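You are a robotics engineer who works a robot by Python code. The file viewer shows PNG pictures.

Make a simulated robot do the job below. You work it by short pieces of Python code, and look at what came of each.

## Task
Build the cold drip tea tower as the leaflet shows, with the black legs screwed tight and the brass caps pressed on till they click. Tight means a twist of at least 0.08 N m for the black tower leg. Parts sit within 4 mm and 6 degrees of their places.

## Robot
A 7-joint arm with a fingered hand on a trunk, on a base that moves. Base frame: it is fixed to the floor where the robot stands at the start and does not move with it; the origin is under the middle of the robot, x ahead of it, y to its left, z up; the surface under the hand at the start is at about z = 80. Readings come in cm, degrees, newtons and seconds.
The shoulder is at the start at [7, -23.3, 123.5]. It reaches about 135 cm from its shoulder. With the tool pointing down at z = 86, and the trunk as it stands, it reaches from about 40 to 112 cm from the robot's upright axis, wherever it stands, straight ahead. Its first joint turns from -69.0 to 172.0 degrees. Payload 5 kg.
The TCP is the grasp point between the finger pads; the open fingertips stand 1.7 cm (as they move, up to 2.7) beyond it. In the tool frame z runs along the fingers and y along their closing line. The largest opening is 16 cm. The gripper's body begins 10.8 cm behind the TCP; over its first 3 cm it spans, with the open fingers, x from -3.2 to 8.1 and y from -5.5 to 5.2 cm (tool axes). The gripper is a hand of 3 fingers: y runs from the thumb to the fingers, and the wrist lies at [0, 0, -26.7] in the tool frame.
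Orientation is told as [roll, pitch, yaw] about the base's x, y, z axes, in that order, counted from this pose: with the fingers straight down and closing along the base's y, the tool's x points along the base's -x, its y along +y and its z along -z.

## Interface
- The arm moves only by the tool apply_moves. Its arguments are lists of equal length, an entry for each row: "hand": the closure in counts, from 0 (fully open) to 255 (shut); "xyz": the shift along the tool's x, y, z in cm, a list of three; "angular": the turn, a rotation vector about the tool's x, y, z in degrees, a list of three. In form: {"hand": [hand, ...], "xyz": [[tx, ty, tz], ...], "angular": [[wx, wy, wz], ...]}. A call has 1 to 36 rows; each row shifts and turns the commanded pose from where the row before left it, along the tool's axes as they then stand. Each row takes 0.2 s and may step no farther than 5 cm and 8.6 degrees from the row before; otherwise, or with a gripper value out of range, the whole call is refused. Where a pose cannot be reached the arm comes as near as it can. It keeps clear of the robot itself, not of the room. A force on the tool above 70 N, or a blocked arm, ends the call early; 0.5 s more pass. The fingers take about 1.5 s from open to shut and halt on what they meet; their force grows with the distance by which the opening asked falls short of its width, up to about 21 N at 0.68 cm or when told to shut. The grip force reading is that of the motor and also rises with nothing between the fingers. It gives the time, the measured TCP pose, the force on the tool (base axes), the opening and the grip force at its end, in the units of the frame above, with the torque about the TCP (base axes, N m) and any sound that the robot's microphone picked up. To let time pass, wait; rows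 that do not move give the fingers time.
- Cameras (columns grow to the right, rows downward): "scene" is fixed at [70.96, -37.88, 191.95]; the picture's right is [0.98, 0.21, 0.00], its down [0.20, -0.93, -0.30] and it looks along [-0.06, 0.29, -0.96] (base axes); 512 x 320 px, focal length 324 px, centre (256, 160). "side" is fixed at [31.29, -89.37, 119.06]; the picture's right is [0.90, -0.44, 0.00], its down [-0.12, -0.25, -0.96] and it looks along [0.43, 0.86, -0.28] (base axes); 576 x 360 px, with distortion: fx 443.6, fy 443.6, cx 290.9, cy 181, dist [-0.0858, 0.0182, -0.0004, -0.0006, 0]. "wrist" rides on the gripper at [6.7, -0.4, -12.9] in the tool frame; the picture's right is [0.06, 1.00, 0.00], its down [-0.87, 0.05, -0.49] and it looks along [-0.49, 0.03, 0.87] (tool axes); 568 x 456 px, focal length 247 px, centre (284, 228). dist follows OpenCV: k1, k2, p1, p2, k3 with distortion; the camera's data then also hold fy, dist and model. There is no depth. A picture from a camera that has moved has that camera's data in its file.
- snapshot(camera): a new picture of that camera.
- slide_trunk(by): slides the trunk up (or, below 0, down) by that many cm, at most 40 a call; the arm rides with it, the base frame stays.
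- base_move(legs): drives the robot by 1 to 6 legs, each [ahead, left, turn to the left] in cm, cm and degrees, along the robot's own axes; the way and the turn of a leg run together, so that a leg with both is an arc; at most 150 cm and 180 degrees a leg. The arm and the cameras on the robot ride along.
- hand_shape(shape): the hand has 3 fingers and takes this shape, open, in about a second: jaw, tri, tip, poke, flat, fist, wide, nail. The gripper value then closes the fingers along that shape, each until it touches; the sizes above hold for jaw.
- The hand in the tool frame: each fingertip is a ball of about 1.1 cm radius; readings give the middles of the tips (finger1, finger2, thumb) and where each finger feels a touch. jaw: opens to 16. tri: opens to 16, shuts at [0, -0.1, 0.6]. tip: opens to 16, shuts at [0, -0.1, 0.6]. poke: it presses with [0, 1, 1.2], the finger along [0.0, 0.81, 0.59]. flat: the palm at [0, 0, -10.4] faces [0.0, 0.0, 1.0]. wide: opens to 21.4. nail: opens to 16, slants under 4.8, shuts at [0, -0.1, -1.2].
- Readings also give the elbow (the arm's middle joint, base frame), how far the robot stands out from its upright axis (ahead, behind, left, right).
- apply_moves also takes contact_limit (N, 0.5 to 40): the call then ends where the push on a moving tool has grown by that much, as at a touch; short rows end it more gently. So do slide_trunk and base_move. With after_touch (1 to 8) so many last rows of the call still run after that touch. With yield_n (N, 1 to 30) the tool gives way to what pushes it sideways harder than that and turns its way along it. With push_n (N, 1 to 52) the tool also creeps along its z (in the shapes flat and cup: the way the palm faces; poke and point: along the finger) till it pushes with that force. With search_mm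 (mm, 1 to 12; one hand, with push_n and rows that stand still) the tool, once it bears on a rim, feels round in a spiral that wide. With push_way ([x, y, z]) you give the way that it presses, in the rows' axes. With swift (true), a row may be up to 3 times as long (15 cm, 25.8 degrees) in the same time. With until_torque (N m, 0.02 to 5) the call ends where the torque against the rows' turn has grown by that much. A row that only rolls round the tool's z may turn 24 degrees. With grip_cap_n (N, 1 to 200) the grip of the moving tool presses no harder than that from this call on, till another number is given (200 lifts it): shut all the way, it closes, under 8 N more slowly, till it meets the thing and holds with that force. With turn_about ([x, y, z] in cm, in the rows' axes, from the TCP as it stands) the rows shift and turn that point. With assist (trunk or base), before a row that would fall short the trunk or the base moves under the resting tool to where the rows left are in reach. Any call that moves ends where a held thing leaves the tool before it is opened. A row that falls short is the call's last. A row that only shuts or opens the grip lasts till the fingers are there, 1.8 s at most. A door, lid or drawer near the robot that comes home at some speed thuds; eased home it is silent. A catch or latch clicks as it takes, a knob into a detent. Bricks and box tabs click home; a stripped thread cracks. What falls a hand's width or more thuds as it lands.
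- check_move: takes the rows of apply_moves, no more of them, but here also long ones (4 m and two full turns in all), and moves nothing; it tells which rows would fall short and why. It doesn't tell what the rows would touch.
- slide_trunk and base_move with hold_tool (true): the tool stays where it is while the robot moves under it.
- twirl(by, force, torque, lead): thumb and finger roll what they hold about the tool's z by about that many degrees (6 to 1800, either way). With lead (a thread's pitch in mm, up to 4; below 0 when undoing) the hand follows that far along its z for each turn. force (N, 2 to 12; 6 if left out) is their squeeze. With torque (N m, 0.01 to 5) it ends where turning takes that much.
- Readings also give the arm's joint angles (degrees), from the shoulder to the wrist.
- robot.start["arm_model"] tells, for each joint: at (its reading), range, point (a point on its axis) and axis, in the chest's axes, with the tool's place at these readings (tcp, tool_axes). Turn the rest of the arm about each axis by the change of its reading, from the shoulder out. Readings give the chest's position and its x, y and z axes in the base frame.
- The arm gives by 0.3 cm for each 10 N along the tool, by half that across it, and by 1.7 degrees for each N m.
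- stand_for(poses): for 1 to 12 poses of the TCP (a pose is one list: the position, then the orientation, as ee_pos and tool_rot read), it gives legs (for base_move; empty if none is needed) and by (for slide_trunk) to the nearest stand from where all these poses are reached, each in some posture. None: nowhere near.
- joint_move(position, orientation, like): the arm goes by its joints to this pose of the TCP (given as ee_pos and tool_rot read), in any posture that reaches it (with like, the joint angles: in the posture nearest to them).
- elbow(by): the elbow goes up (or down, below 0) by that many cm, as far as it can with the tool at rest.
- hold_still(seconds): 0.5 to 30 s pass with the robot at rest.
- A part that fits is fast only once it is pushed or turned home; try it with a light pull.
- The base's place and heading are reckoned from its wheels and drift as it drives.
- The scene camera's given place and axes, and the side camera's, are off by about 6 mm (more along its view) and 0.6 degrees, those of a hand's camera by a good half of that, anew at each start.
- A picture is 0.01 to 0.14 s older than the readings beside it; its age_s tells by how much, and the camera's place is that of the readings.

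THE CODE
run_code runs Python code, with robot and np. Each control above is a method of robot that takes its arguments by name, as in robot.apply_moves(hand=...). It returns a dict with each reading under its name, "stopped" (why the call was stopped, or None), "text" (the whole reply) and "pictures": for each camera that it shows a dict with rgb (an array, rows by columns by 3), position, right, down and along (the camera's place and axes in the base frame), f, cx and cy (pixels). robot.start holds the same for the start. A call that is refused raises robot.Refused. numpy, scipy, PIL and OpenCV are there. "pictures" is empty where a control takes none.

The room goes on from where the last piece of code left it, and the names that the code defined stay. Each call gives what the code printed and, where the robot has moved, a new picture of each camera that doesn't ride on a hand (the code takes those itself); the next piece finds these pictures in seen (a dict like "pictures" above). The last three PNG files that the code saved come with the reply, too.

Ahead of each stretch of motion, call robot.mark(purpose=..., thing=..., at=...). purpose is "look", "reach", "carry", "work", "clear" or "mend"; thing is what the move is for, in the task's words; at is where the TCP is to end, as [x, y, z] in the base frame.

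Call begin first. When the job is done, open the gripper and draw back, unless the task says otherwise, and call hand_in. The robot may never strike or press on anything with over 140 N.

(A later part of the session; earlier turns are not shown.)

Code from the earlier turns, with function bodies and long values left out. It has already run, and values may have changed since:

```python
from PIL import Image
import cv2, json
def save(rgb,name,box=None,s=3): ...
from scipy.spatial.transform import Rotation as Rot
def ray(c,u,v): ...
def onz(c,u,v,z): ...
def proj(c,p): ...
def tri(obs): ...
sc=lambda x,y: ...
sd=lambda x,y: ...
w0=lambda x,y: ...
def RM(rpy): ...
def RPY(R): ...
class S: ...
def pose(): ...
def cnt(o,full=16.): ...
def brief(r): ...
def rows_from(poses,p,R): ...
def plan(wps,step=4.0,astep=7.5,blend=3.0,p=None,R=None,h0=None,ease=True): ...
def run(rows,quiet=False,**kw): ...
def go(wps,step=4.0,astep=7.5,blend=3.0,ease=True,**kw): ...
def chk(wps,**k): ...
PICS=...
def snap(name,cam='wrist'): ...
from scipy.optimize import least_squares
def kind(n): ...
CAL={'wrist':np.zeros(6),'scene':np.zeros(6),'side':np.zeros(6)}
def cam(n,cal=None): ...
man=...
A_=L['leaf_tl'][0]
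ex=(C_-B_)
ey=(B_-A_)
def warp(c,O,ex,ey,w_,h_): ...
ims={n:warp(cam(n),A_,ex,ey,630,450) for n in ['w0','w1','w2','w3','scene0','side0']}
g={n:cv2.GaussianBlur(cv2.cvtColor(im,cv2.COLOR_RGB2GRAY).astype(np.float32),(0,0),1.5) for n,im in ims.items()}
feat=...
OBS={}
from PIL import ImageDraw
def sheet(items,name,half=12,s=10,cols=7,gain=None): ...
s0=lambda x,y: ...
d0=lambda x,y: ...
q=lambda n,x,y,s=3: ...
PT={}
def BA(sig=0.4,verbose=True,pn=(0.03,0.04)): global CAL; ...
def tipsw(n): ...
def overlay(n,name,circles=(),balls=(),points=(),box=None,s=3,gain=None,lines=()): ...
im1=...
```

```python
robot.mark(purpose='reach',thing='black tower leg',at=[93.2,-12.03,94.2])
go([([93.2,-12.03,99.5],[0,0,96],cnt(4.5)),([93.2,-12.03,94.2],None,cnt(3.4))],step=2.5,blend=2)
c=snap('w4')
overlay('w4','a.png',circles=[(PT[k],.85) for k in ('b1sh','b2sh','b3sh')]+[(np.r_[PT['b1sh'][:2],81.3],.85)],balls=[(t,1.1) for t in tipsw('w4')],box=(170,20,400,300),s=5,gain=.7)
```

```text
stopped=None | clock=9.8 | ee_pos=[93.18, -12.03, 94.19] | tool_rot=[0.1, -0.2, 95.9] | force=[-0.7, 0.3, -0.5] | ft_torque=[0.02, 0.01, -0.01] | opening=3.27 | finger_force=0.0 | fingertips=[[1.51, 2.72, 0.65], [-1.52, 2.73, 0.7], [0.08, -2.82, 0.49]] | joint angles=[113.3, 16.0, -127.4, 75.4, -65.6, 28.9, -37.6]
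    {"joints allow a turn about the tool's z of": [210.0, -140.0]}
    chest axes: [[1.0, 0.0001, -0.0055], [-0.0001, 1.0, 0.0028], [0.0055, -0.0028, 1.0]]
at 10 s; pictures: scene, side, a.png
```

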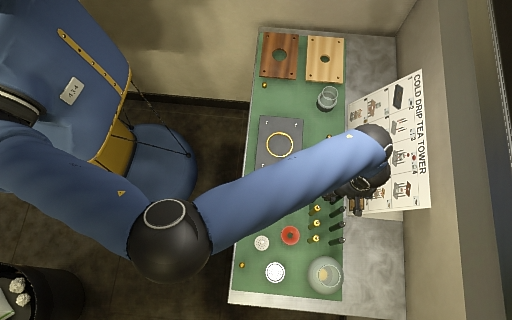

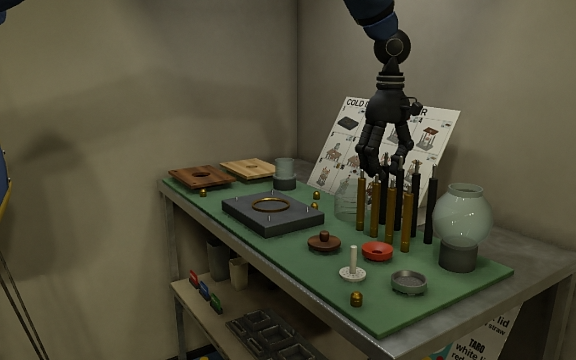

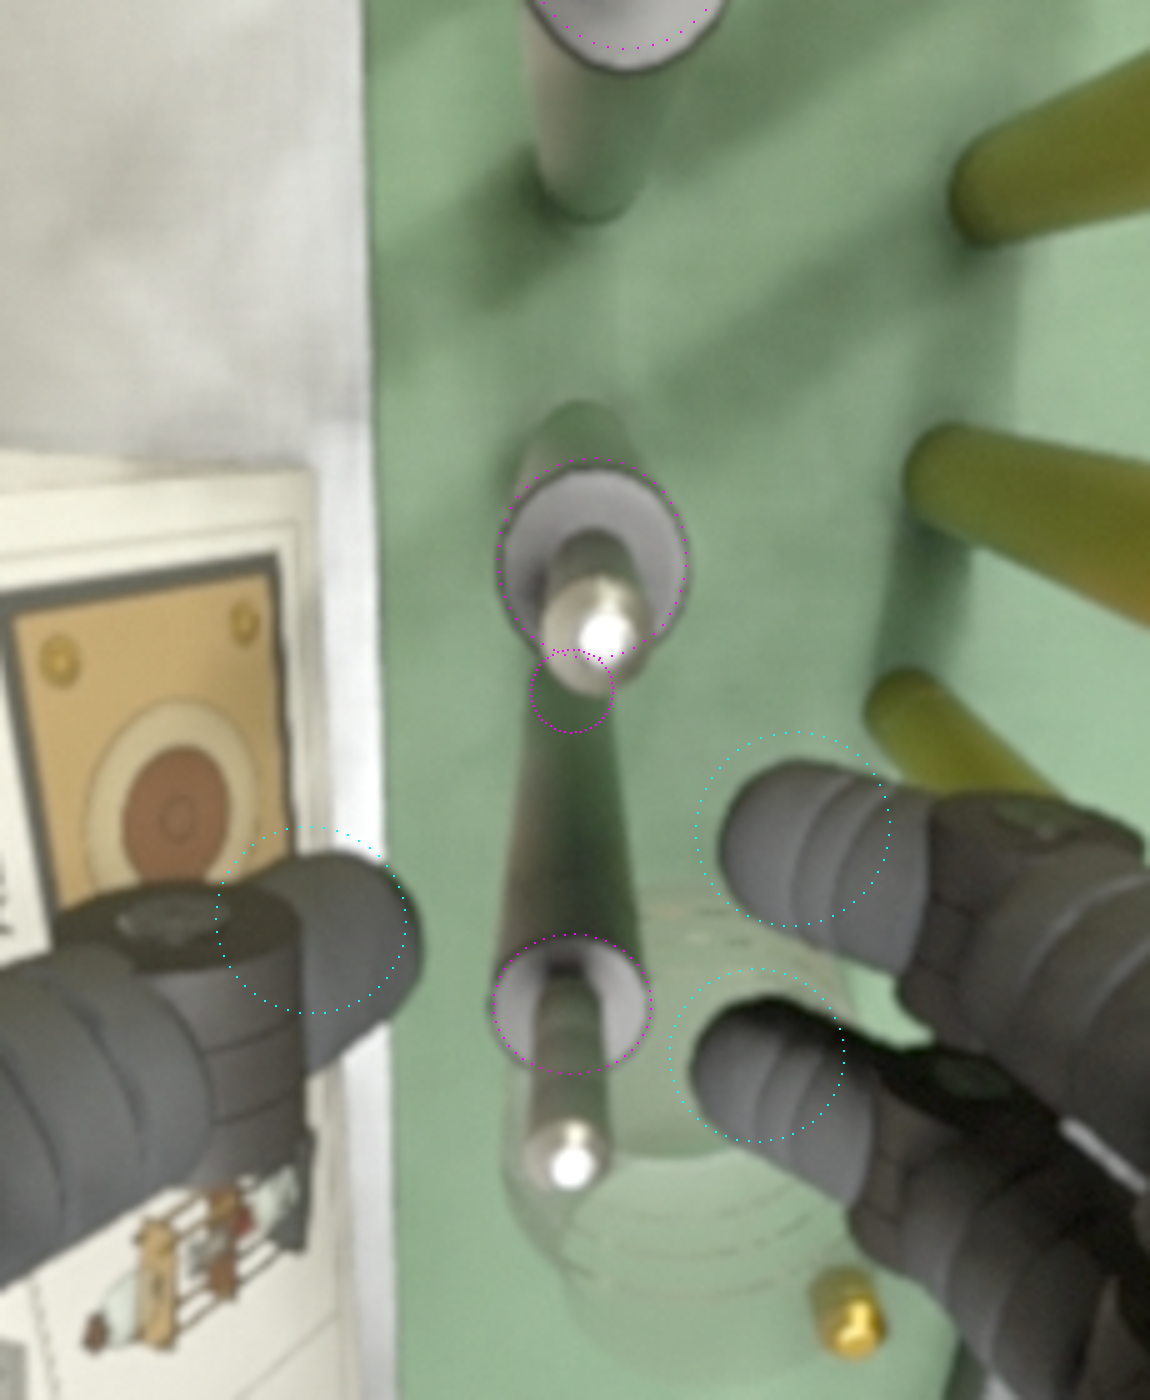

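```python
def still(h,n=1,**kw): return run(dict(hand=[h]*n,xyz=[[0,0,0]]*n,angular=[[0,0,0]]*n),**kw)
r=still(255); print(r['text'])
c=snap('w5')
overlay('w5','a.png',circles=[(PT[k],.9) for k in ('b1sh','b2sh','b3sh')]+[(np.r_[PT['b1sh'][:2],81.3],.9)],balls=[(t,1.1) for t in tipsw('w5')],box=(170,80,400,300),s=5,gain=.7)
```

```text
stopped=None | clock=11.9 | ee_pos=[93.15, -11.92, 94.2] | tool_rot=[0.2, -0.1, 96.0] | force=[-0.7, 0.0, -0.4] | ft_torque=[-0.04, 0.03, 0.0] | opening=0.43 | finger_force=14.7 | fingertips=[[1.55, 1.34, 0.66], [-1.53, 0.68, 0.54], [0.02, -1.42, 0.58]] | joint angles=[113.3, 15.9, -127.5, 75.2, -65.7, 29.1, -37.8]
    {'mean force': [-0.03, 0.0, 0.19], 'touch': [[0.92, 0.84, 0.58], [-0.63, 0.51, 0.53], [0.11, -0.52, 0.46]], "joints allow a turn about the tool's z of": [210.0, -140.0]}
    chest axes: [[1.0, 0.0, -0.0057], [0.0, 1.0, 0.0027], [0.0057, -0.0027, 1.0]]
clock: 11.9
ee_pos: [93.15, -11.92, 94.2]
tool_rot: [0.2, -0.1, 96.0]
force: [-0.7, 0.0, -0.4]
mean force: [-0.03, 0.0, 0.19]
ft_torque: [-0.04, 0.03, 0.0]
opening: 0.43
finger_force: 14.7
shape: tip
fingertips: [[1.55, 1.34, 0.66], [-1.53, 0.68, 0.54], [0.02, -1.42, 0.58]]
touch: [[0.92, 0.84, 0.58], [-0.63, 0.51, 0.53], [0.11, -0.52, 0.46]]
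joint angles: [113.3, 15.9, -127.5, 75.2, -65.7, 29.1, -37.8]
elbow: [58.12, -36.02, 143.12]
joints allow a turn about the tool's z of: [210.0, -140.0]
trunk travel left (down, up): [-62.5, 31.5]
robot x, y, heading: [0.06, 0.09, -0.0]
stands out: [100.5, 28.0, 28.0, 46.3]
chest position: [0.64, -0.37, 123.52]
chest axes: [[1.0, 0.0, -0.0057], [0.0, 1.0, 0.0027], [0.0057, -0.0027, 1.0]]
at 12 s; pictures: scene, side, a.png
```

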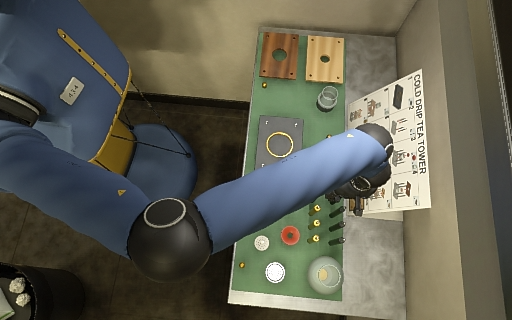

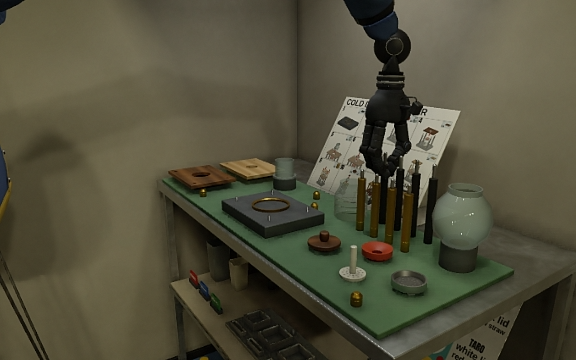

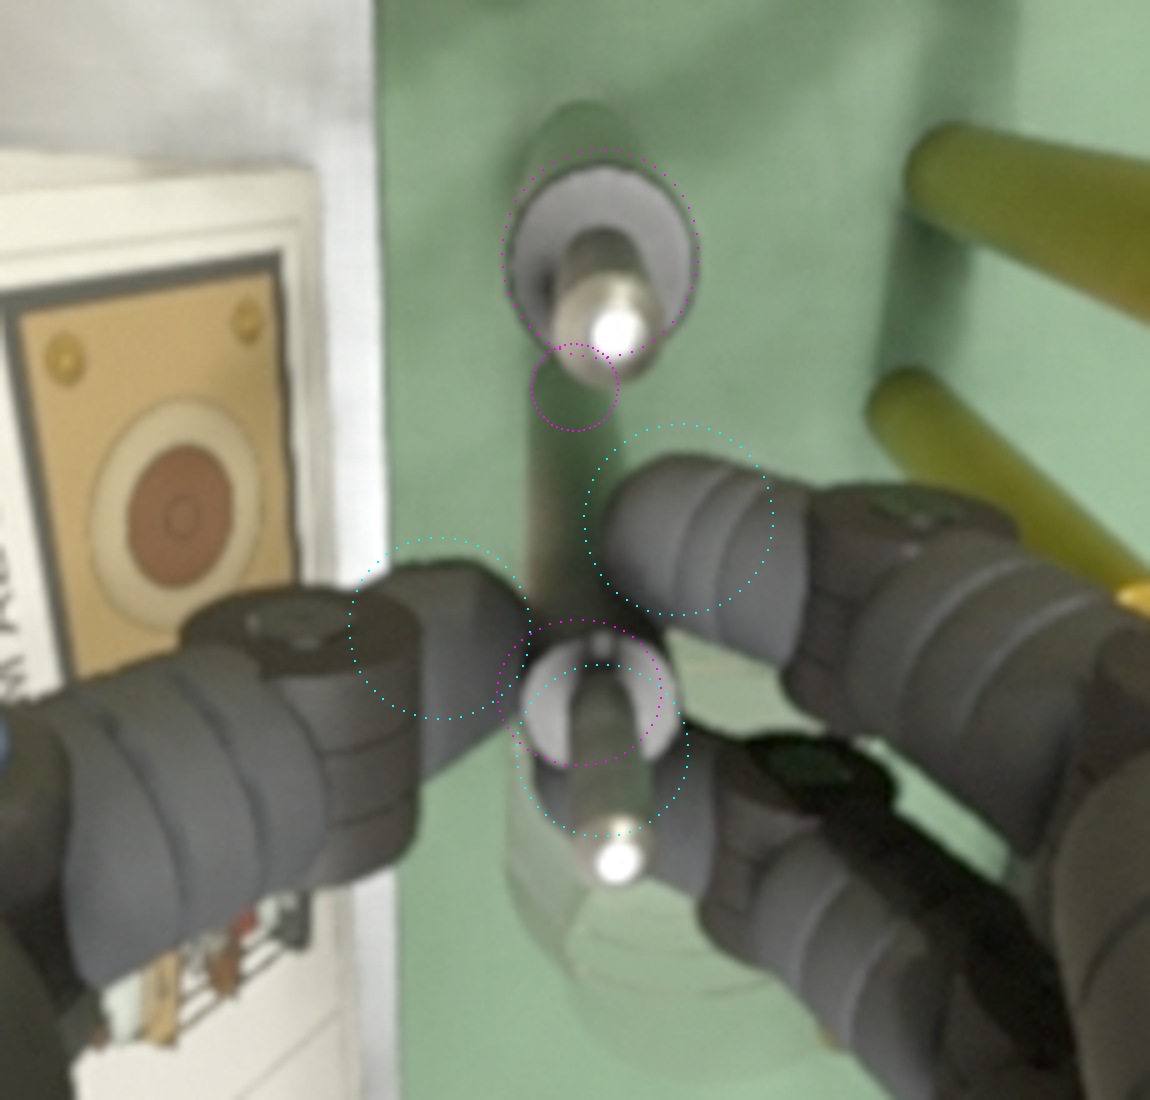

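```python
def circ3(T):
    T=np.array(T)[:,:2]; A=np.c_[2*T,np.ones(len(T))]; s=np.linalg.lstsq(A,(T**2).sum(1),rcond=None)[0]; return s[:2],np.sqrt(s[2]+s[:2]@s[:2])
def totool(n,X):
    c=PICS[n]; return (np.array(X)-c['ee'])@RM(c['rot'])
print(circ3(S.last['touch']))
X=onz(cam('w5'),290.0,220.6,95.35); print(X,totool('w5',X))
X=onz(dict(PICS['w5']),290.0,220.6,95.35); print('uncal',X,totool('w5',X))
for n in ['w0','w1','w2','w3','w4','w5']:
    c=PICS[n];R=RM(c['rot']); print(n,totool(n,c['position']),np.round(np.array(c['along'])@R,4).tolist(),np.round(np.array(c['right'])@R,4).tolist())
OBS['b1sh']=[o for o in OBS['b1sh'] if o[0]!='w4']+[('w4',170+572/5,20+1007/5)]
OBS['b2sh']=[o for o in OBS['b2sh'] if o[0]!='w4']+[('w4',170+596/5,20+567/5),('w5',170+603/5,80+264/5)]
OBS['cap3']+=[('w4',170+849/5,20+1314/5)]
BA()
X=onz(cam('w5'),290.0,220.6,PT['b1sh'][2]); print(X,totool('w5',X))
```

```text
(array([0.22, 0.34]), np.float64(0.8642114302542067))
[ 92.66 -12.    95.35] [ 0.02  0.5  -1.15]
uncal [ 92.98 -12.43  95.35] [ 0.49  0.23 -1.15]
w0 [  6.67  -0.45 -12.93] [-0.4915, 0.0302, 0.8703] [0.0615, 0.9981, 0.0001]
w1 [  6.52  -0.48 -12.76] [-0.4897, 0.0301, 0.8714] [0.0625, 0.998, 0.0007]
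w2 [  6.75  -0.39 -12.94] [-0.4923, 0.0312, 0.8699] [0.0616, 0.9981, -0.0009]
w3 [  6.62  -0.37 -12.88] [-0.4918, 0.0305, 0.8702] [0.0631, 0.998, 0.0008]
w4 [  6.54  -0.39 -12.75] [-0.4882, 0.0307, 0.8723] [0.0627, 0.998, 0.0001]
w5 [  6.68  -0.47 -12.99] [-0.4903, 0.0295, 0.8711] [0.062, 0.9981, 0.0011]
{'wrist': array([ 0.25,  0.45, -0.01,  0.26, -0.07, -0.13]), 'scene': array([ 0.51, -0.89,  1.14,  0.17,  0.21, -0.52]), 'side': array([-0.29, -0.19,  0.08,  0.02,  0.05, -0.17])}
sd [0.07 0.17 0.14 0.09 0.09 0.1  0.47 0.41 0.27 0.19 0.23 0.14 0.31 0.45 0.29 0.19 0.15 0.17]
pic dev {'w0': array([ 0.01, -0.01,  0.01,  0.01,  0.02, -0.  ]), 'w1': array([ 0.01,  0.02, -0.05, -0.01,  0.01, -0.02]), 'w2': array([-0.02, -0.01,  0.05,  0.02, -0.01, -0.03]), 'w3': array([ 0.01,  0.01,  0.  , -0.01, -0.03,  0.06]), 'w4': array([-0.  ,  0.  , -0.01, -0.01,  0.  ,  0.  ]), 'w5': array([ 0.  , -0.01, -0.  ,  0.  ,  0.  ,  0.  ])}
leaf_tl [108.37  28.07 106.68] [0.15 0.11 0.23] [0.3, 0.3, 0.7]
leaf_bl [93.62 26.23 80.87] [0.08 0.1  0.28] [0.0, 0.7, 0.7, 0.5, 0.6, 0.9]
leaf_br [ 98.52 -15.29  80.93] [0.07 0.1  0.28] [0.3, 0.1]
b1sh [ 92.91 -12.07  95.31] [0.06 0.07 0.25] [1.1, 0.7, 0.1]
b2sh [ 93.46 -16.55  95.35] [0.06 0.08 0.27] [0.4, 0.6, 0.2, 0.4]
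b3sh [ 94.   -21.03  95.43] [0.06 0.1  0.28] [0.4, 0.2]
cap2 [88.31 10.72 82.28] [0.07 0.08 0.26] [0.5, 0.2, 0.3, 0.6, 0.5]
cap3 [83.    2.53 82.29] [0.07 0.08 0.26] [0.4, 0.5, 0.9, 0.2, 0.5]
cap1 [61.19 26.78 82.32] [0.12 0.1  0.3 ] [0.2, 0.1, 0.1]
lh1 [77.6  33.49 84.09] [0.09 0.1  0.27] [0.2, 0.2, 0.4, 0.5]
lh2 [87.95 34.74 84.13] [0.08 0.1  0.27] [0.4, 0.1, 0.7, 0.4]
dh2 [70.46 32.64 84.09] [0.11 0.1  0.27] [0.3, 0.1, 0.2]
dh1 [60.13 31.46 83.88] [0.12 0.1  0.31] [0.3, 0.3, 0.2]
basec_pp [78.05 15.16 84.  ] [0.08 0.08 0.26] [0.3, 0.3, 0.6, 1.0]
fun [ 80.96 -26.22  83.53] [0.1  0.13 0.27] [0.3, 0.5, 0.3]
knob [ 74.16 -17.55  84.64] [0.11 0.12 0.27] [0.4, 0.4, 0.3]
stem [ 72.35 -30.39  87.14] [0.14 0.15 0.26] [0.4, 0.4]
rms 0.1845634245910167
[ 92.66 -12.02  95.31] [ 0.05  0.5  -1.11]
at 12 s; pictures: none, as the robot has not moved
```

```python
MOUNT_P=np.array([6.68,-0.45,-12.95]); 
_a=np.array([-0.4909,0.0299,0.8707]);_r=np.array([0.0617,0.9981,0.0005]);_r-=_a*(_a@_r);_a/=np.linalg.norm(_a);_r/=np.linalg.norm(_r)
MOUNT_R=np.array([_r,np.cross(_a,_r),_a]).T
def toolpose(n):
    c=PICS[n]
    if kind(n)!='wrist': return c['ee'],RM(c['rot'])
    M=np.array([c['right'],c['down'],c['along']],float).T; U,_,Vt=np.linalg.svd(M); R=U@Vt@MOUNT_R.T
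    return np.array(c['position'])-R@MOUNT_P,R
def totool(n,X):
    p,R=toolpose(n); return (np.array(X)-p)@R
def fromtool(n,X):
    p,R=toolpose(n); return p+np.array(X)@R.T
def tipsw(n): return fromtool(n,PICS[n]['tips'])
for n in ['w0','w1','w2','w3','w4','w5']:
    p,R=toolpose(n); print(n,p,RPY(R),PICS[n]['ee'],PICS[n]['rot'])
st={'A':[s0(187,410),d0(347,475),q('w0',335,290,2)],
'B':[s0(304,418),d0(490,449),q('w0',367,409,2),q('w2',1437,182),q('w3',1045,936)],
'C':[s0(171,581),d0(477,553),q('w0',140,301,2)],
'D':[s0(292,590),d0(630,517)]}
for k,o in st.items(): print(k,tri([(cam(n),u,v) for n,u,v in o]))
sheet([(k,*o) for k,v in st.items() for o in v],'a.png',half=8,s=14,cols=7)
```

```text
w0 [ 62.9   29.2  112.79] [ 0.03  0.06 -0.01] [ 62.88  29.2  112.81] [0.  0.1 0. ]
w1 [ 94.01  15.15 104.43] [ -0.04 -24.92   6.15] [ 93.8   15.16 104.55] [  0.  -25.    6.1]
w2 [ 91.03  -3.97 107.09] [  0.09 -14.09  29.99] [ 91.11  -4.01 107.1 ] [  0. -14.  30.]
w3 [ 91.93 -14.28 103.02] [-0.21 -0.06 96.08] [ 92.02 -14.34 103.08] [-0.2  0.  96. ]
w4 [ 93.1  -11.94  93.97] [ 0.11 -0.02 95.96] [ 93.18 -12.03  94.19] [ 0.1 -0.2 95.9]
w5 [ 93.17 -11.93  94.24] [ 0.17 -0.06 96.02] [ 93.15 -11.92  94.2 ] [ 0.2 -0.1 96. ]
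A (array([65.45, 10.64, 84.65]), [0.04, 0.01, 0.04])
B (array([75.72, 11.95, 84.76]), [0.14, 0.19, 0.13, 0.09, 0.09])
C (array([67.33, -5.32, 84.68]), [0.06, 0.07, 0.07])
D (array([77.62, -3.78, 84.62]), [0.01, 0.01])
at 12 s; pictures: a.png
```

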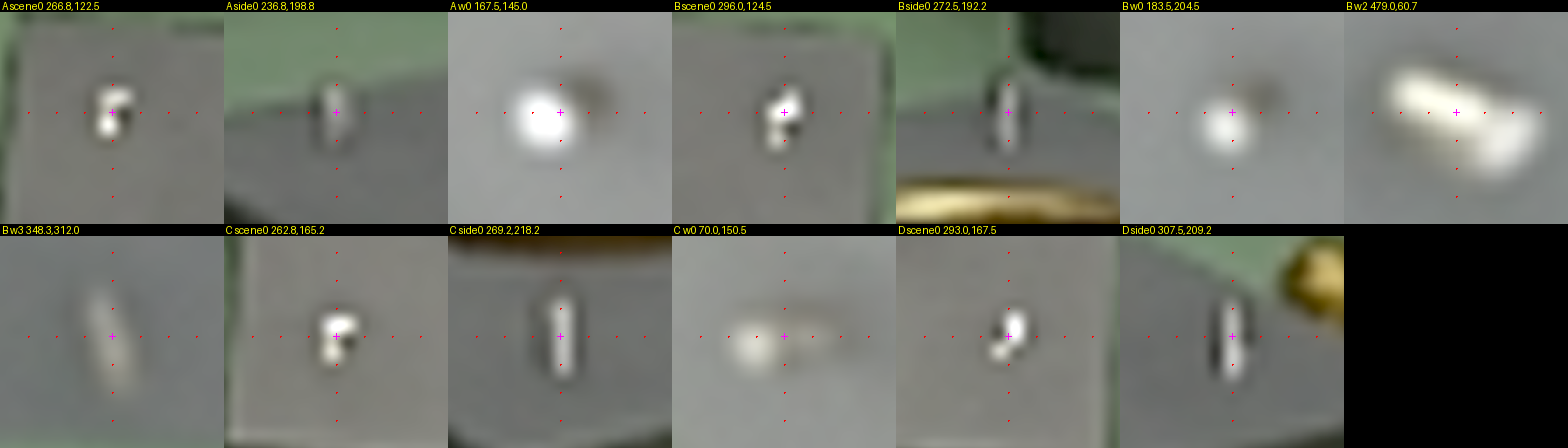

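```python
import time
def snap(name,cam='wrist',wait=0.8):
    if wait: time.sleep(wait)
    c=robot.snapshot(camera=cam)['pictures'][cam]
    c=dict(c,ee=np.array(S.last['ee_pos']),rot=np.array(S.last['tool_rot']),tips=S.last['fingertips']); PICS[name]=c
    if cam=='wrist':
        p,R=toolpose(name); S.last=dict(S.last,ee_pos=p.round(3).tolist(),tool_rot=RPY(R).round(3).tolist())
    return c
STUD={'A':np.array([65.43,10.62]),'B':np.array([75.75,11.93]),'C':np.array([67.36,-5.3]),'D':np.array([77.66,-3.95])}
for yw in (200,230,245):
    print(yw); chk([([93,-12,105],[0,0,96]),([80,0,105],[0,0,160]),([65.4,10.6,101],[0,0,yw]),([65.4,10.6,97],[0,0,yw])])
chk([([93,-12,105],[0,0,96]),([65.4,10.6,97],[0,0,96]),([65.4,10.6,97],[0,0,0]),([65.4,10.6,97],[0,0,-60]),([65.4,10.6,97],[0,0,-80]),([65.4,10.6,97],[0,0,-100])])
```

```text
200
every row is in reach
fingertips at the last pose, as now bent (base frame): [[67.3, 9.8, 96.3], [64.3, 9.4, 96.4], [65.0, 11.9, 96.4]]
230
every row is in reach
fingertips at the last pose, as now bent (base frame): [[67.5, 10.8, 96.3], [65.0, 9.0, 96.4], [64.4, 11.5, 96.4]]
245
every row is in reach
fingertips at the last pose, as now bent (base frame): [[67.3, 11.3, 96.3], [65.4, 8.9, 96.4], [64.2, 11.2, 96.4]]
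would fall short: row 6 (row 6: joint 5, 7 at its end (1 is at the shoulder); short by 0.2 cm and 20.0 degrees; another posture of the arm reaches the last pose; with assist the robot looks for a place from which the rows are in reach)
fingertips at the last pose, as now bent (base frame): [[67.1, 11.8, 96.3], [65.8, 9.0, 96.4], [64.0, 10.8, 96.4]]
at 12 s; pictures: scene, side
```

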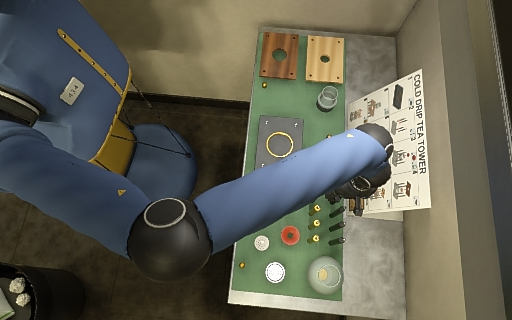

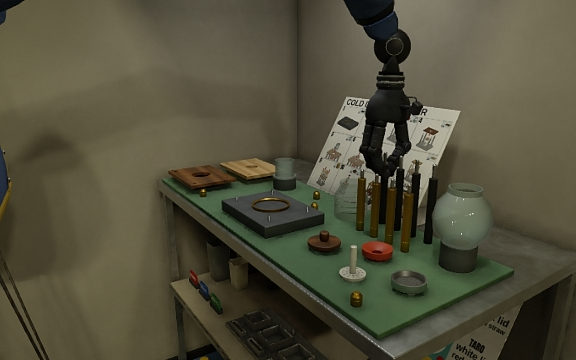

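```python
def tcp_for(xy,off,yaw,z):
    R=RM([0,0,yaw]); o=R@np.r_[off[0],off[1],0]; return np.array([xy[0]-o[0],xy[1]-o[1],z])
tg=tcp_for(STUD['A'],(0.25,0.25),235,99.8)
robot.mark(purpose='carry',thing='black tower leg',at=[*tg[:2].round(1),97.5])
go([([93.15,-11.92,101.5],[0,0,96],255),([92,-10.5,106],[0,0,105]),([74,3,105.5],[0,0,200]),(tg,[0,0,235])],astep=8.2)
snap('w6'); snap('side6','side',0)
overlay('w6','a.png',circles=[(np.r_[STUD['A'],z],.3) for z in (84,85.35)]+[(fromtool('w6',[0.3,0.15,12.9]),.88)],balls=[(t,1.1) for t in tipsw('w6')],box=(200,90,380,270),s=6,gain=.8)
overlay('side6','b.png',circles=[(np.r_[STUD['A'],z],.3) for z in (84,85.35)]+[(fromtool('w6',[0.3,0.15,12.9]),.88),(fromtool('w6',[0.2,0.35,-1.15]),.88)],box=(200,110,290,220),s=10,gain=.55)
```

```text
stopped=None | clock=17.0 | ee_pos=[65.1, 10.53, 99.43] | tool_rot=[-0.1, -0.1, -125.3] | force=[0.3, 0.7, -0.1] | ft_torque=[0.0, 0.02, 0.04] | opening=0.33 | finger_force=21.1 | fingertips=[[1.47, 1.19, 0.56], [-1.53, 0.68, 0.54], [-0.04, -1.36, 0.46]] | joint angles=[131.8, 3.8, -126.8, 110.3, -45.4, 28.5, -130.5]
    {'touch': [[0.91, 0.87, 0.64], [-0.8, 0.47, 0.56], [0.12, -0.43, 0.48]], "joints allow a turn about the tool's z of": [310.0, -50.0]}
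    chest axes: [[1.0, 0.0001, -0.0042], [-0.0001, 1.0, 0.0013], [0.0042, -0.0013, 1.0]]
at 17 s; pictures: scene, side, a.png, b.png
```

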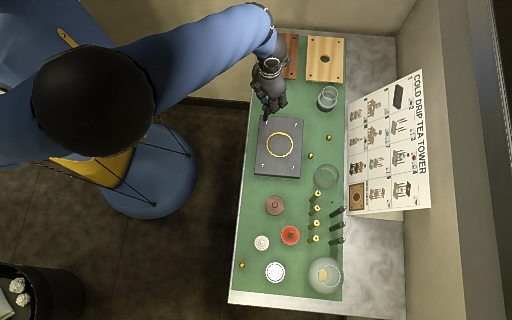

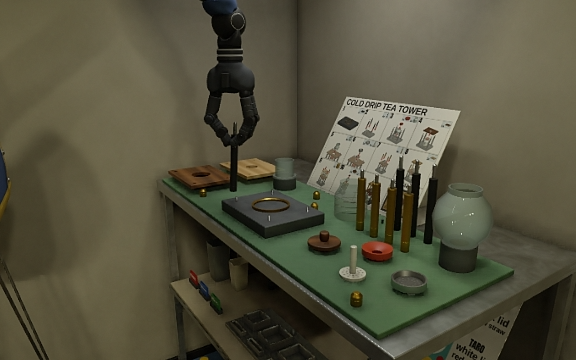

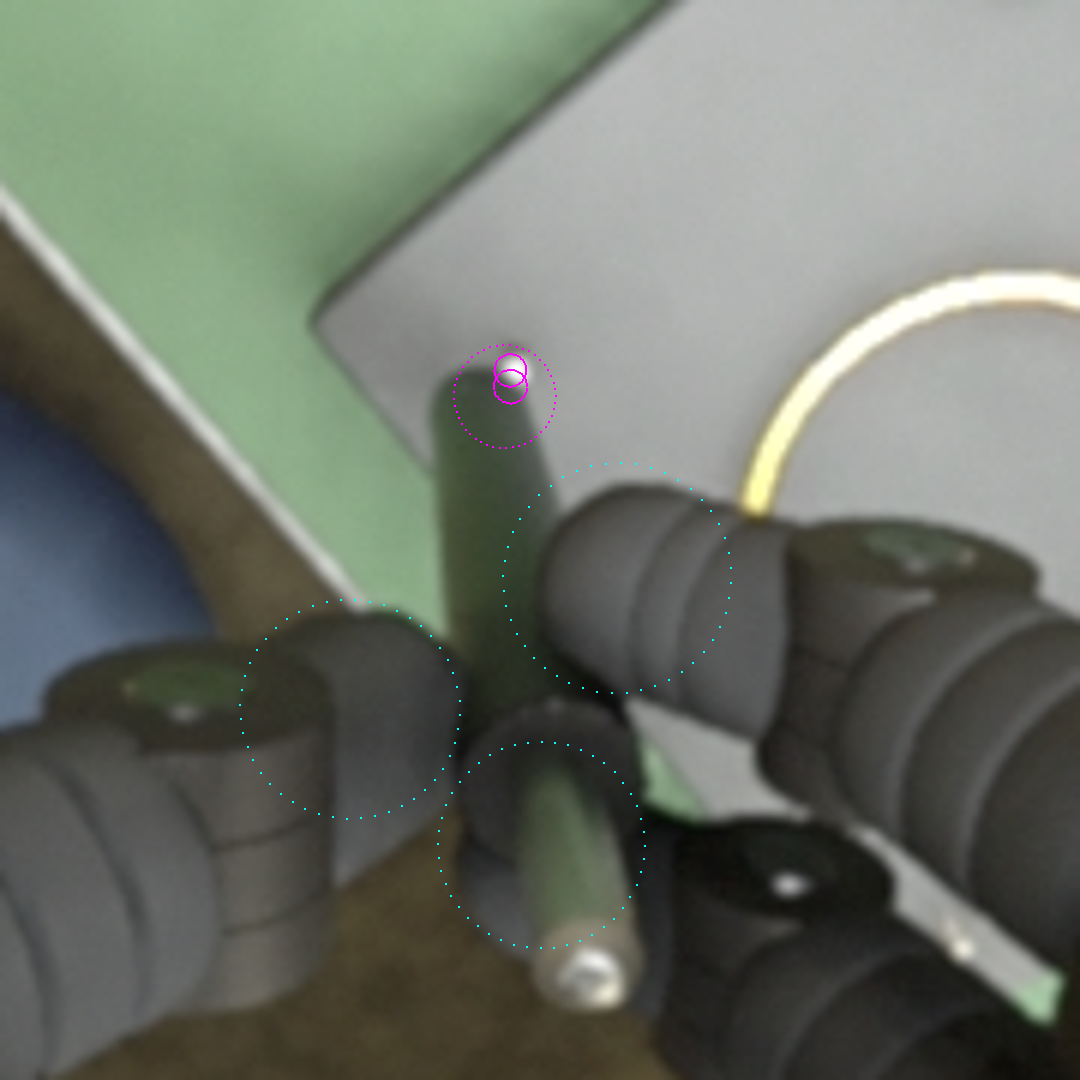

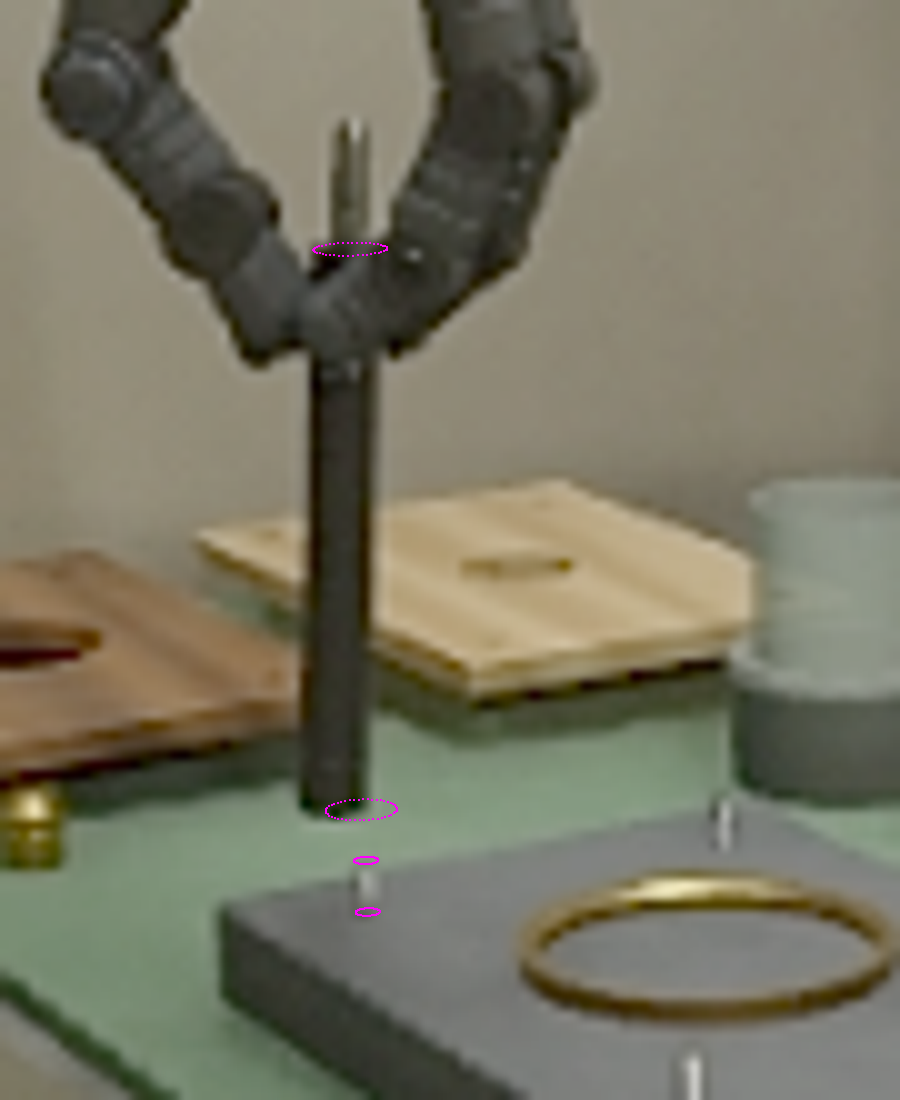

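```python
print(toolpose('w6')[0],RPY(toolpose('w6')[1]))
bot,e=tri([(cam('w6'),200+478/6,90+413/6),(cam('side6'),233.4,190.9)]); print('bot',bot,e,totool('w6',bot))
sh,e=tri([(cam('w6'),200+551/6,90+780/6),(cam('side6'),234.9,134.8)]); print('sh',sh,e,totool('w6',sh))
tp,e=tri([(cam('w6'),200+586/6,90+962/6),(cam('side6'),235.1,123.2)]); print('tip',tp,e,totool('w6',tp))
print('stud',tri([(cam('w6'),200+514/6,90+374/6),(cam('side6'),236.8,196.4)]))
print(circ3(S.log[-1]['touch']))
overlay('w6','a.png',circles=[(bot,.8),(sh,.8),(tp,.38)],box=(250,130,330,270),s=9,gain=.7)
```

```text
[65.1  10.6  99.53] [   0.02    0.01 -125.23]
bot [64.8  10.82 86.71] [0.08, 0.08] [ 0.   -0.38 12.82]
sh [ 65.55  10.41 100.72] [0.13, 0.13] [ 0.1   0.48 -1.19]
tip [ 65.65  10.24 103.52] [0.15, 0.15] [ 0.02  0.66 -3.99]
stud (array([65.56, 10.76, 85.2 ]), [0.03, 0.03])
(array([0.1 , 0.47]), np.float64(0.9014823103350948))
at 17 s; pictures: a.png
```

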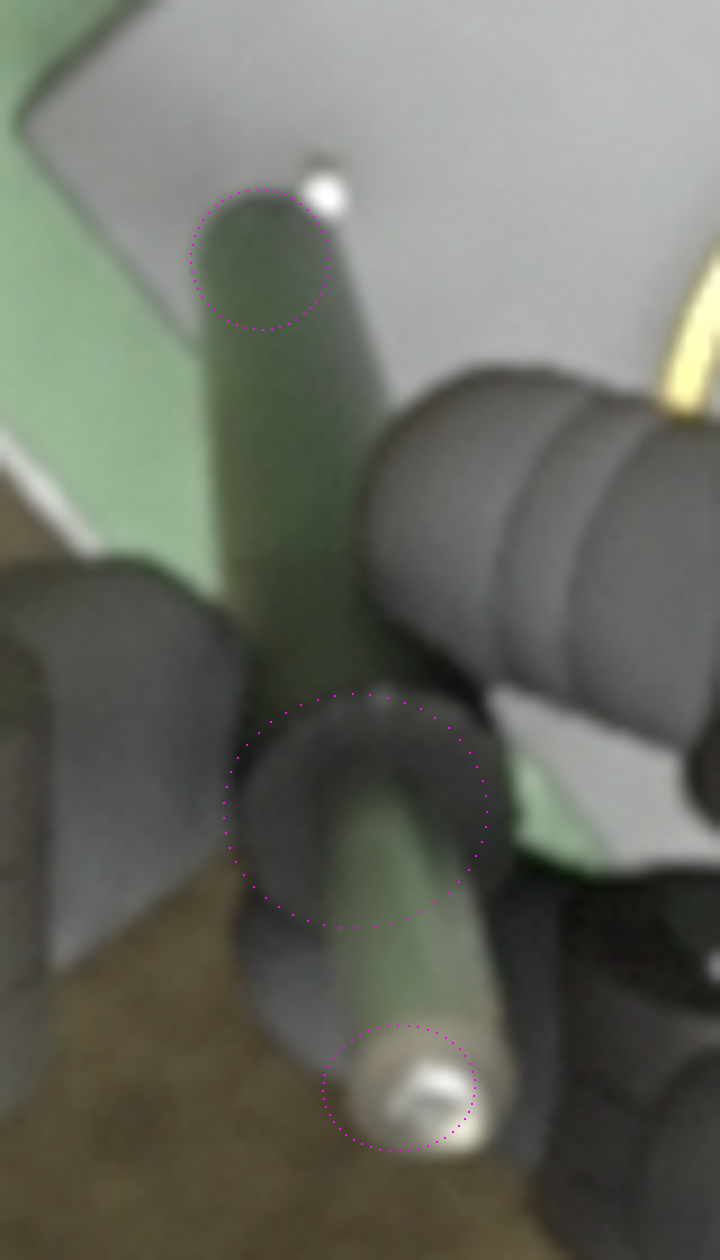

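```python
def align(a,b=(0,0,1.)):
    a=np.array(a,float)/np.linalg.norm(a); b=np.array(b,float); v=np.cross(a,b); s=np.linalg.norm(v)
    return np.eye(3) if s<1e-9 else Rot.from_rotvec(v/s*np.arctan2(s,a@b)).as_matrix()
def held_pose(pt_tool,axis_tool,target,yaw):
    R=RM([0,0,yaw])@align(axis_tool); return np.array(target,float)-R@np.array(pt_tool),R
STUD['A']=np.array([65.52,10.72])
S.bot=np.array([0.0,-0.36,12.82]); S.ax=S.bot-np.array([0.1,0.55,-1.19])
p1,R1=held_pose(S.bot,S.ax,[*STUD['A'],86.0],235)
robot.mark(purpose='carry',thing='black tower leg',at=(p1-[0,0,1.2]).round(1).tolist())
go([(p1,R1)],step=0.6,astep=2.5)
snap('w7'); snap('side7','side',0)
print(toolpose('w7')[0],p1,RPY(toolpose('w7')[1]),RPY(R1), fromtool('w7',S.bot))
overlay('w7','a.png',circles=[(np.r_[STUD['A'],z],.3) for z in (84,85.35)]+[(fromtool('w7',S.bot),.8)],box=(240,120,330,220),s=9,gain=.8)
overlay('side7','b.png',circles=[(np.r_[STUD['A'],z],.3) for z in (84,85.35)]+[(fromtool('w7',S.bot),.8),(fromtool('w7',S.bot-S.ax),.8)],box=(210,115,270,210),s=11,gain=.55)
```

```text
stopped=None | clock=18.0 | ee_pos=[65.05, 10.61, 99.05] | tool_rot=[3.8, 0.4, -124.8] | force=[0.0, -0.3, -1.1] | ft_torque=[0.0, 0.02, 0.03] | opening=0.33 | finger_force=20.8 | fingertips=[[1.47, 1.19, 0.56], [-1.51, 0.69, 0.66], [-0.04, -1.36, 0.46]] | joint angles=[132.3, 1.7, -126.9, 111.3, -46.4, 25.3, -129.3]
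    {'touch': [[0.93, 0.86, 0.66], [-0.72, 0.5, 0.52], [0.07, -0.55, 0.47]], "joints allow a turn about the tool's z of": [310.0, -50.0]}
    chest axes: [[1.0, 0.0, -0.0044], [0.0, 1.0, 0.0016], [0.0044, -0.0016, 1.0]]
[65.1  10.79 98.92] [65.08 10.92 98.82] [   3.92    0.37 -124.92] [   3.72    0.41 -124.99] [65.57 10.56 86.1 ]
at 18 s; pictures: scene, side, a.png, b.png
```

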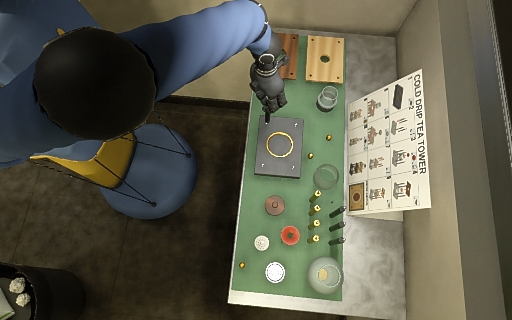

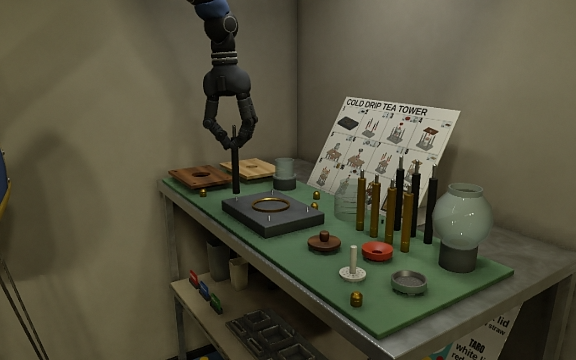

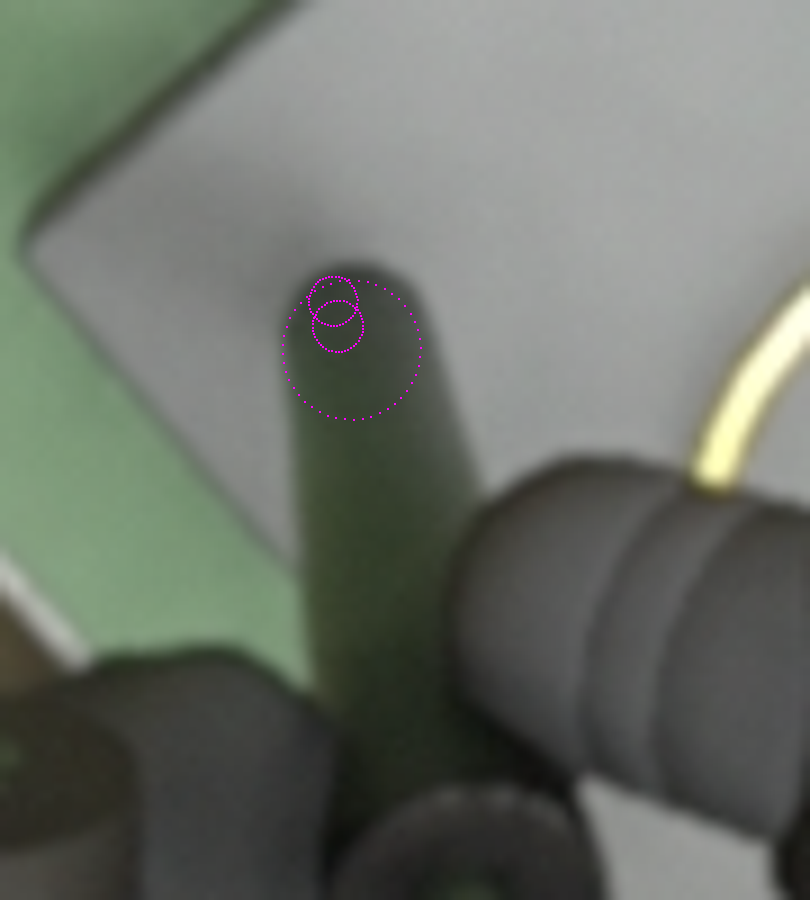

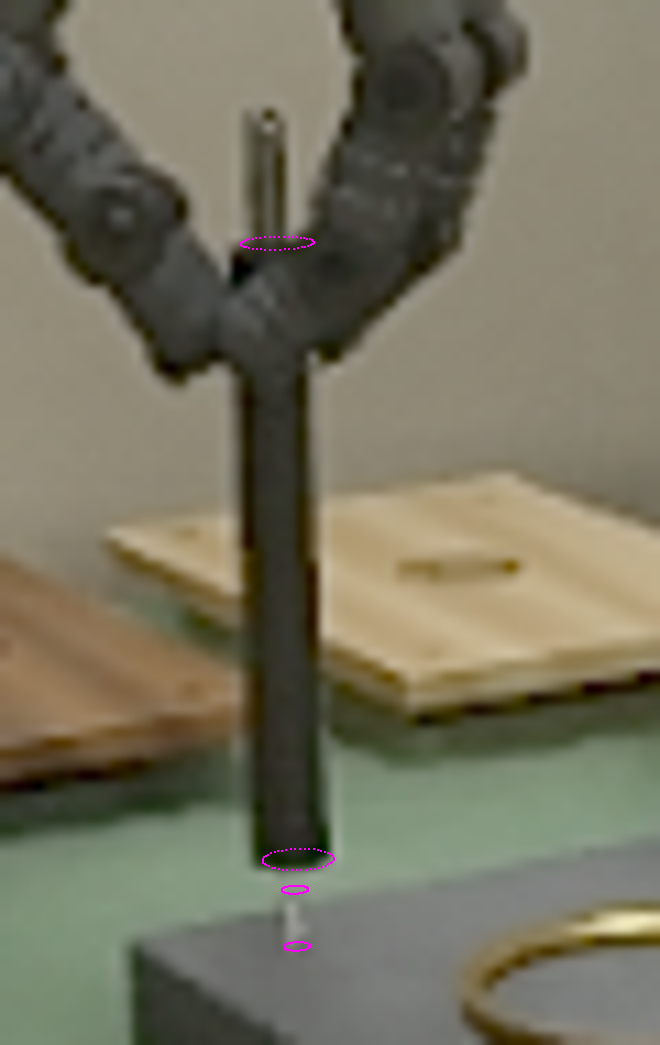

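```python
b=onz(cam('w7'),279.1,156.9,86.08); print(b,totool('w7',b))
S.bot=totool('w7',b)
p,R=pose(); d=np.r_[STUD['A']-b[:2],0]; print(d)
r=go([(p+d+[0,0,-0.4],R),(p+d+[0,0,-2.3],R)],step=0.3,blend=0.1,ease=False,contact_limit=3)
print(r['text'])
snap('w8'); snap('side8','side',0); print(fromtool('w8',S.bot))
overlay('w8','a.png',circles=[(np.r_[STUD['A'],84],.8)]+[(fromtool('w8',S.bot),.8)],box=(240,120,330,220),s=9,gain=.8)
overlay('side8','b.png',circles=[(np.r_[STUD['A'],z],.3) for z in (84,)]+[(fromtool('w8',S.bot),.8),(fromtool('w8',S.bot-S.ax),.8)],box=(210,115,270,210),s=11,gain=.55)
```

```text
[65.68 10.74 86.08] [ 0.21 -0.37 12.84]
[-0.16 -0.02  0.  ]
stopped=stopped in row 8: the force on the tool changed by as much as was asked; the commanded pose now lies on the row's line, as far along as the tool got | clock=20.0 | ee_pos=[65.01, 10.84, 97.21] | tool_rot=[3.8, 0.2, -124.8] | force=[1.6, 0.2, -0.8] | ft_torque=[0.02, -0.01, 0.03] | opening=0.34 | finger_force=21.3 | fingertips=[[1.47, 1.19, 0.56], [-1.51, 0.69, 0.66], [-0.04, -1.3, 0.44]] | joint angles=[131.0, 1.3, -127.3, 111.4, -46.2, 23.8, -129.0]
    {'touch': [[0.89, 0.87, 0.58], [-0.71, 0.47, 0.56], [0.09, -0.52, 0.51]], "joints allow a turn about the tool's z of": [310.0, -50.0], 'stopped in row 8': "the force on the tool changed by as much as was asked; the commanded pose now lies on the row's line, as far along as the tool got"}
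    stopped in row 8: the force on the tool changed by as much as was asked; the commanded pose now lies on the row's line, as far along as the tool got
clock: 20.0
ee_pos: [65.01, 10.84, 97.21]
tool_rot: [3.8, 0.2, -124.8]
force: [1.6, 0.2, -0.8]
ft_torque: [0.02, -0.01, 0.03]
opening: 0.34
finger_force: 21.3
shape: tip
fingertips: [[1.47, 1.19, 0.56], [-1.51, 0.69, 0.66], [-0.04, -1.3, 0.44]]
touch: [[0.89, 0.87, 0.58], [-0.71, 0.47, 0.56], [0.09, -0.52, 0.51]]
joint angles: [131.0, 1.3, -127.3, 111.4, -46.2, 23.8, -129.0]
elbow: [50.8, -21.93, 158.36]
joints allow a turn about the tool's z of: [310.0, -50.0]
trunk travel left (down, up): [-62.5, 31.5]
robot x, y, heading: [0.06, 0.09, -0.0]
stands out: [71.7, 28.0, 28.0, 32.1]
chest position: [0.61, -0.18, 123.4]
chest axes: [[1.0, 0.0, -0.0045], [0.0, 1.0, 0.0013], [0.0045, -0.0013, 1.0]]
stopped in row 8: the force on the tool changed by as much as was asked; the commanded pose now lies on the row's line, as far along as the tool got
[65.6  10.85 84.47]
at 20 s; pictures: scene, side, a.png, b.png
```

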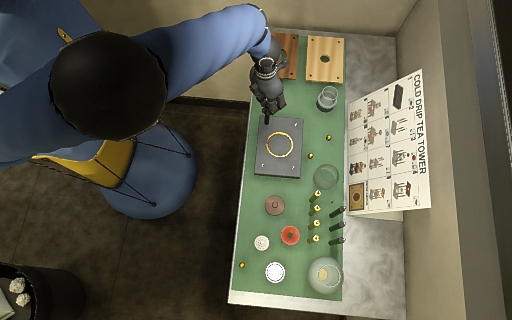

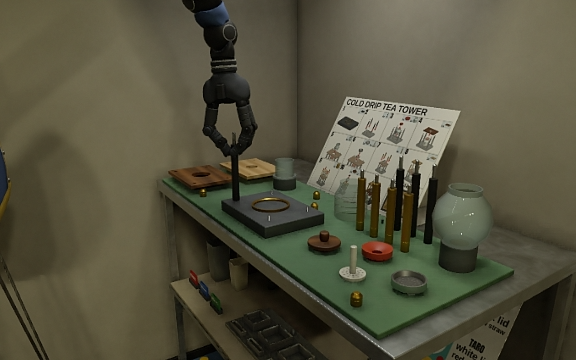

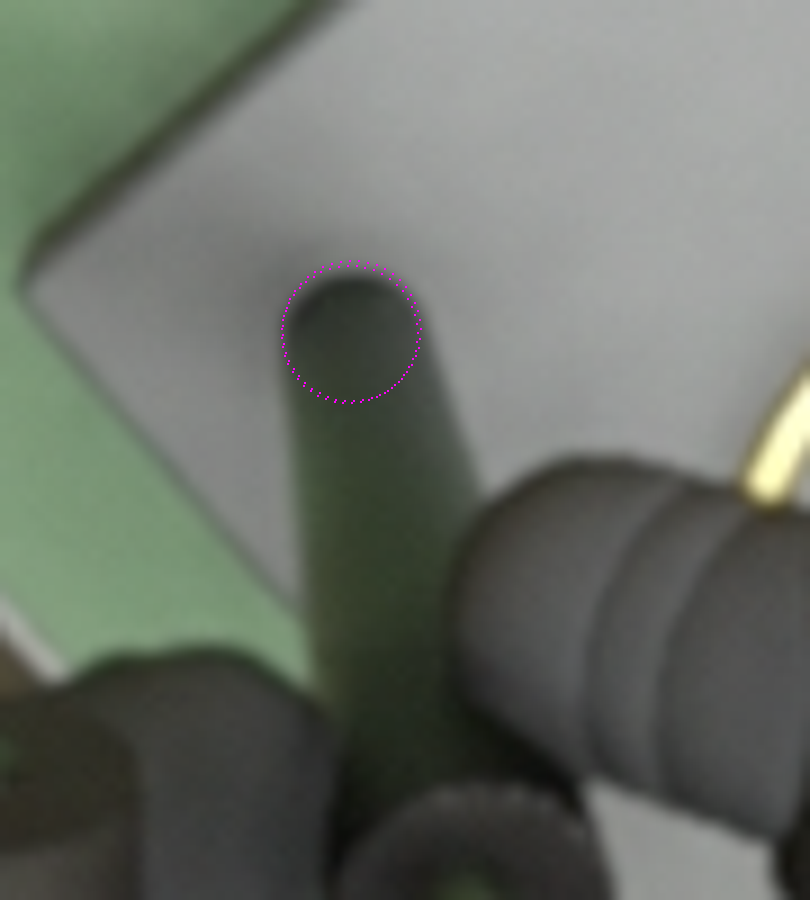

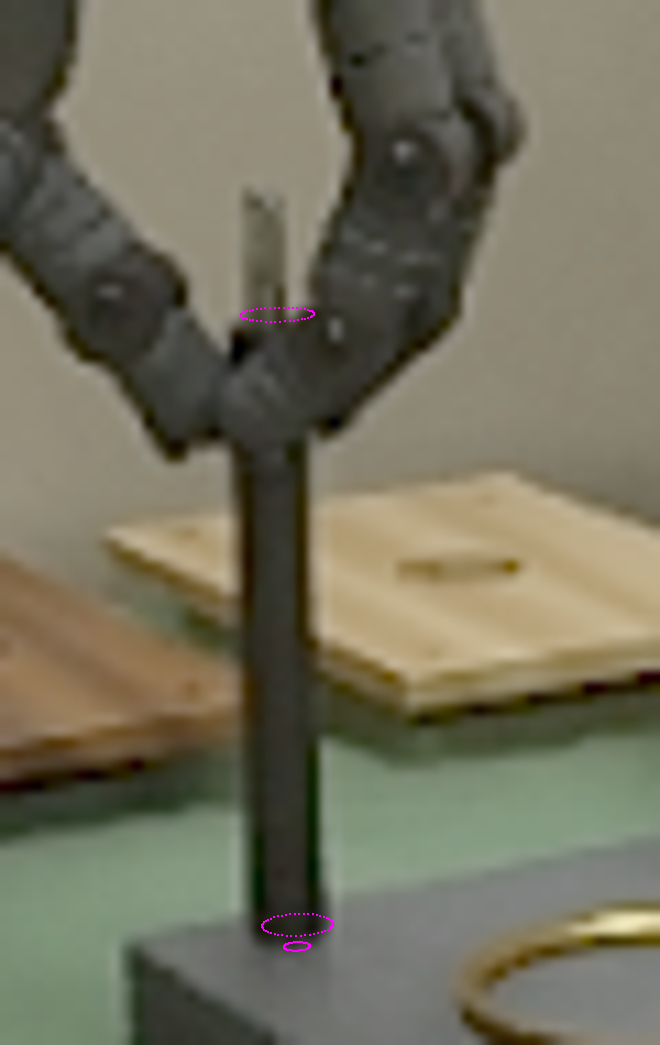

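```python
p,R=pose(); gc=np.array([0.11,0.42,0.55]); print('grip centre',p+R@gc)
def screw(deg,gc,per=8.0,tq=0.13,push=3,**kw):
    p,R=pose(); ax=R.T@np.array([0,0,-1.]); n=int(np.ceil(abs(deg)/per))
    rows=dict(hand=[S.hand]*n,xyz=[[0,0,0]]*n,angular=[(ax*deg/n).round(4).tolist()]*n)
    if push: kw.update(push_n=push,push_way=ax.round(4).tolist())
    return run(rows,turn_about=list(map(float,gc)),until_torque=tq,**kw)
robot.mark(purpose='work',thing='black tower leg',at=(p-[0,0,.3]).round(1).tolist())
r=screw(288,gc); print(r['text'])
```

```text
grip centre [65.48 10.73 96.79]
stopped=None | clock=27.7 | ee_pos=[65.1, 10.33, 97.04] | tool_rot=[4.1, 0.3, -52.9] | force=[2.8, 2.1, 2.4] | ft_torque=[-0.03, -0.05, 0.0] | opening=0.39 | finger_force=21.1 | fingertips=[[1.47, 1.19, 0.56], [-1.51, 0.71, 0.6], [-0.04, -1.3, 0.44]] | joint angles=[104.3, 14.5, -95.0, 110.2, -81.6, 8.9, 149.2]
    {'touch': [[0.91, 0.91, 0.42], [-0.81, 0.6, 0.61], [0.0, -0.43, 0.53]], "joints allow a turn about the tool's z of": [20.0, -330.0]}
    chest axes: [[1.0, 0.0002, -0.0048], [-0.0002, 1.0, 0.0019], [0.0048, -0.0019, 1.0]]
clock: 27.7
ee_pos: [65.1, 10.33, 97.04]
tool_rot: [4.1, 0.3, -52.9]
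force: [2.8, 2.1, 2.4]
ft_torque: [-0.03, -0.05, 0.0]
opening: 0.39
finger_force: 21.1
shape: tip
fingertips: [[1.47, 1.19, 0.56], [-1.51, 0.71, 0.6], [-0.04, -1.3, 0.44]]
touch: [[0.91, 0.91, 0.42], [-0.81, 0.6, 0.61], [0.0, -0.43, 0.53]]
joint angles: [104.3, 14.5, -95.0, 110.2, -81.6, 8.9, 149.2]
elbow: [60.81, -33.51, 136.84]
joints allow a turn about the tool's z of: [20.0, -330.0]
trunk travel left (down, up): [-62.5, 31.5]
robot x, y, heading: [0.06, 0.09, -0.0]
stands out: [71.4, 28.0, 28.0, 41.0]
chest position: [0.52, -0.24, 123.35]
chest axes: [[1.0, 0.0002, -0.0048], [-0.0002, 1.0, 0.0019], [0.0048, -0.0019, 1.0]]
at 28 s; pictures: scene, side
```

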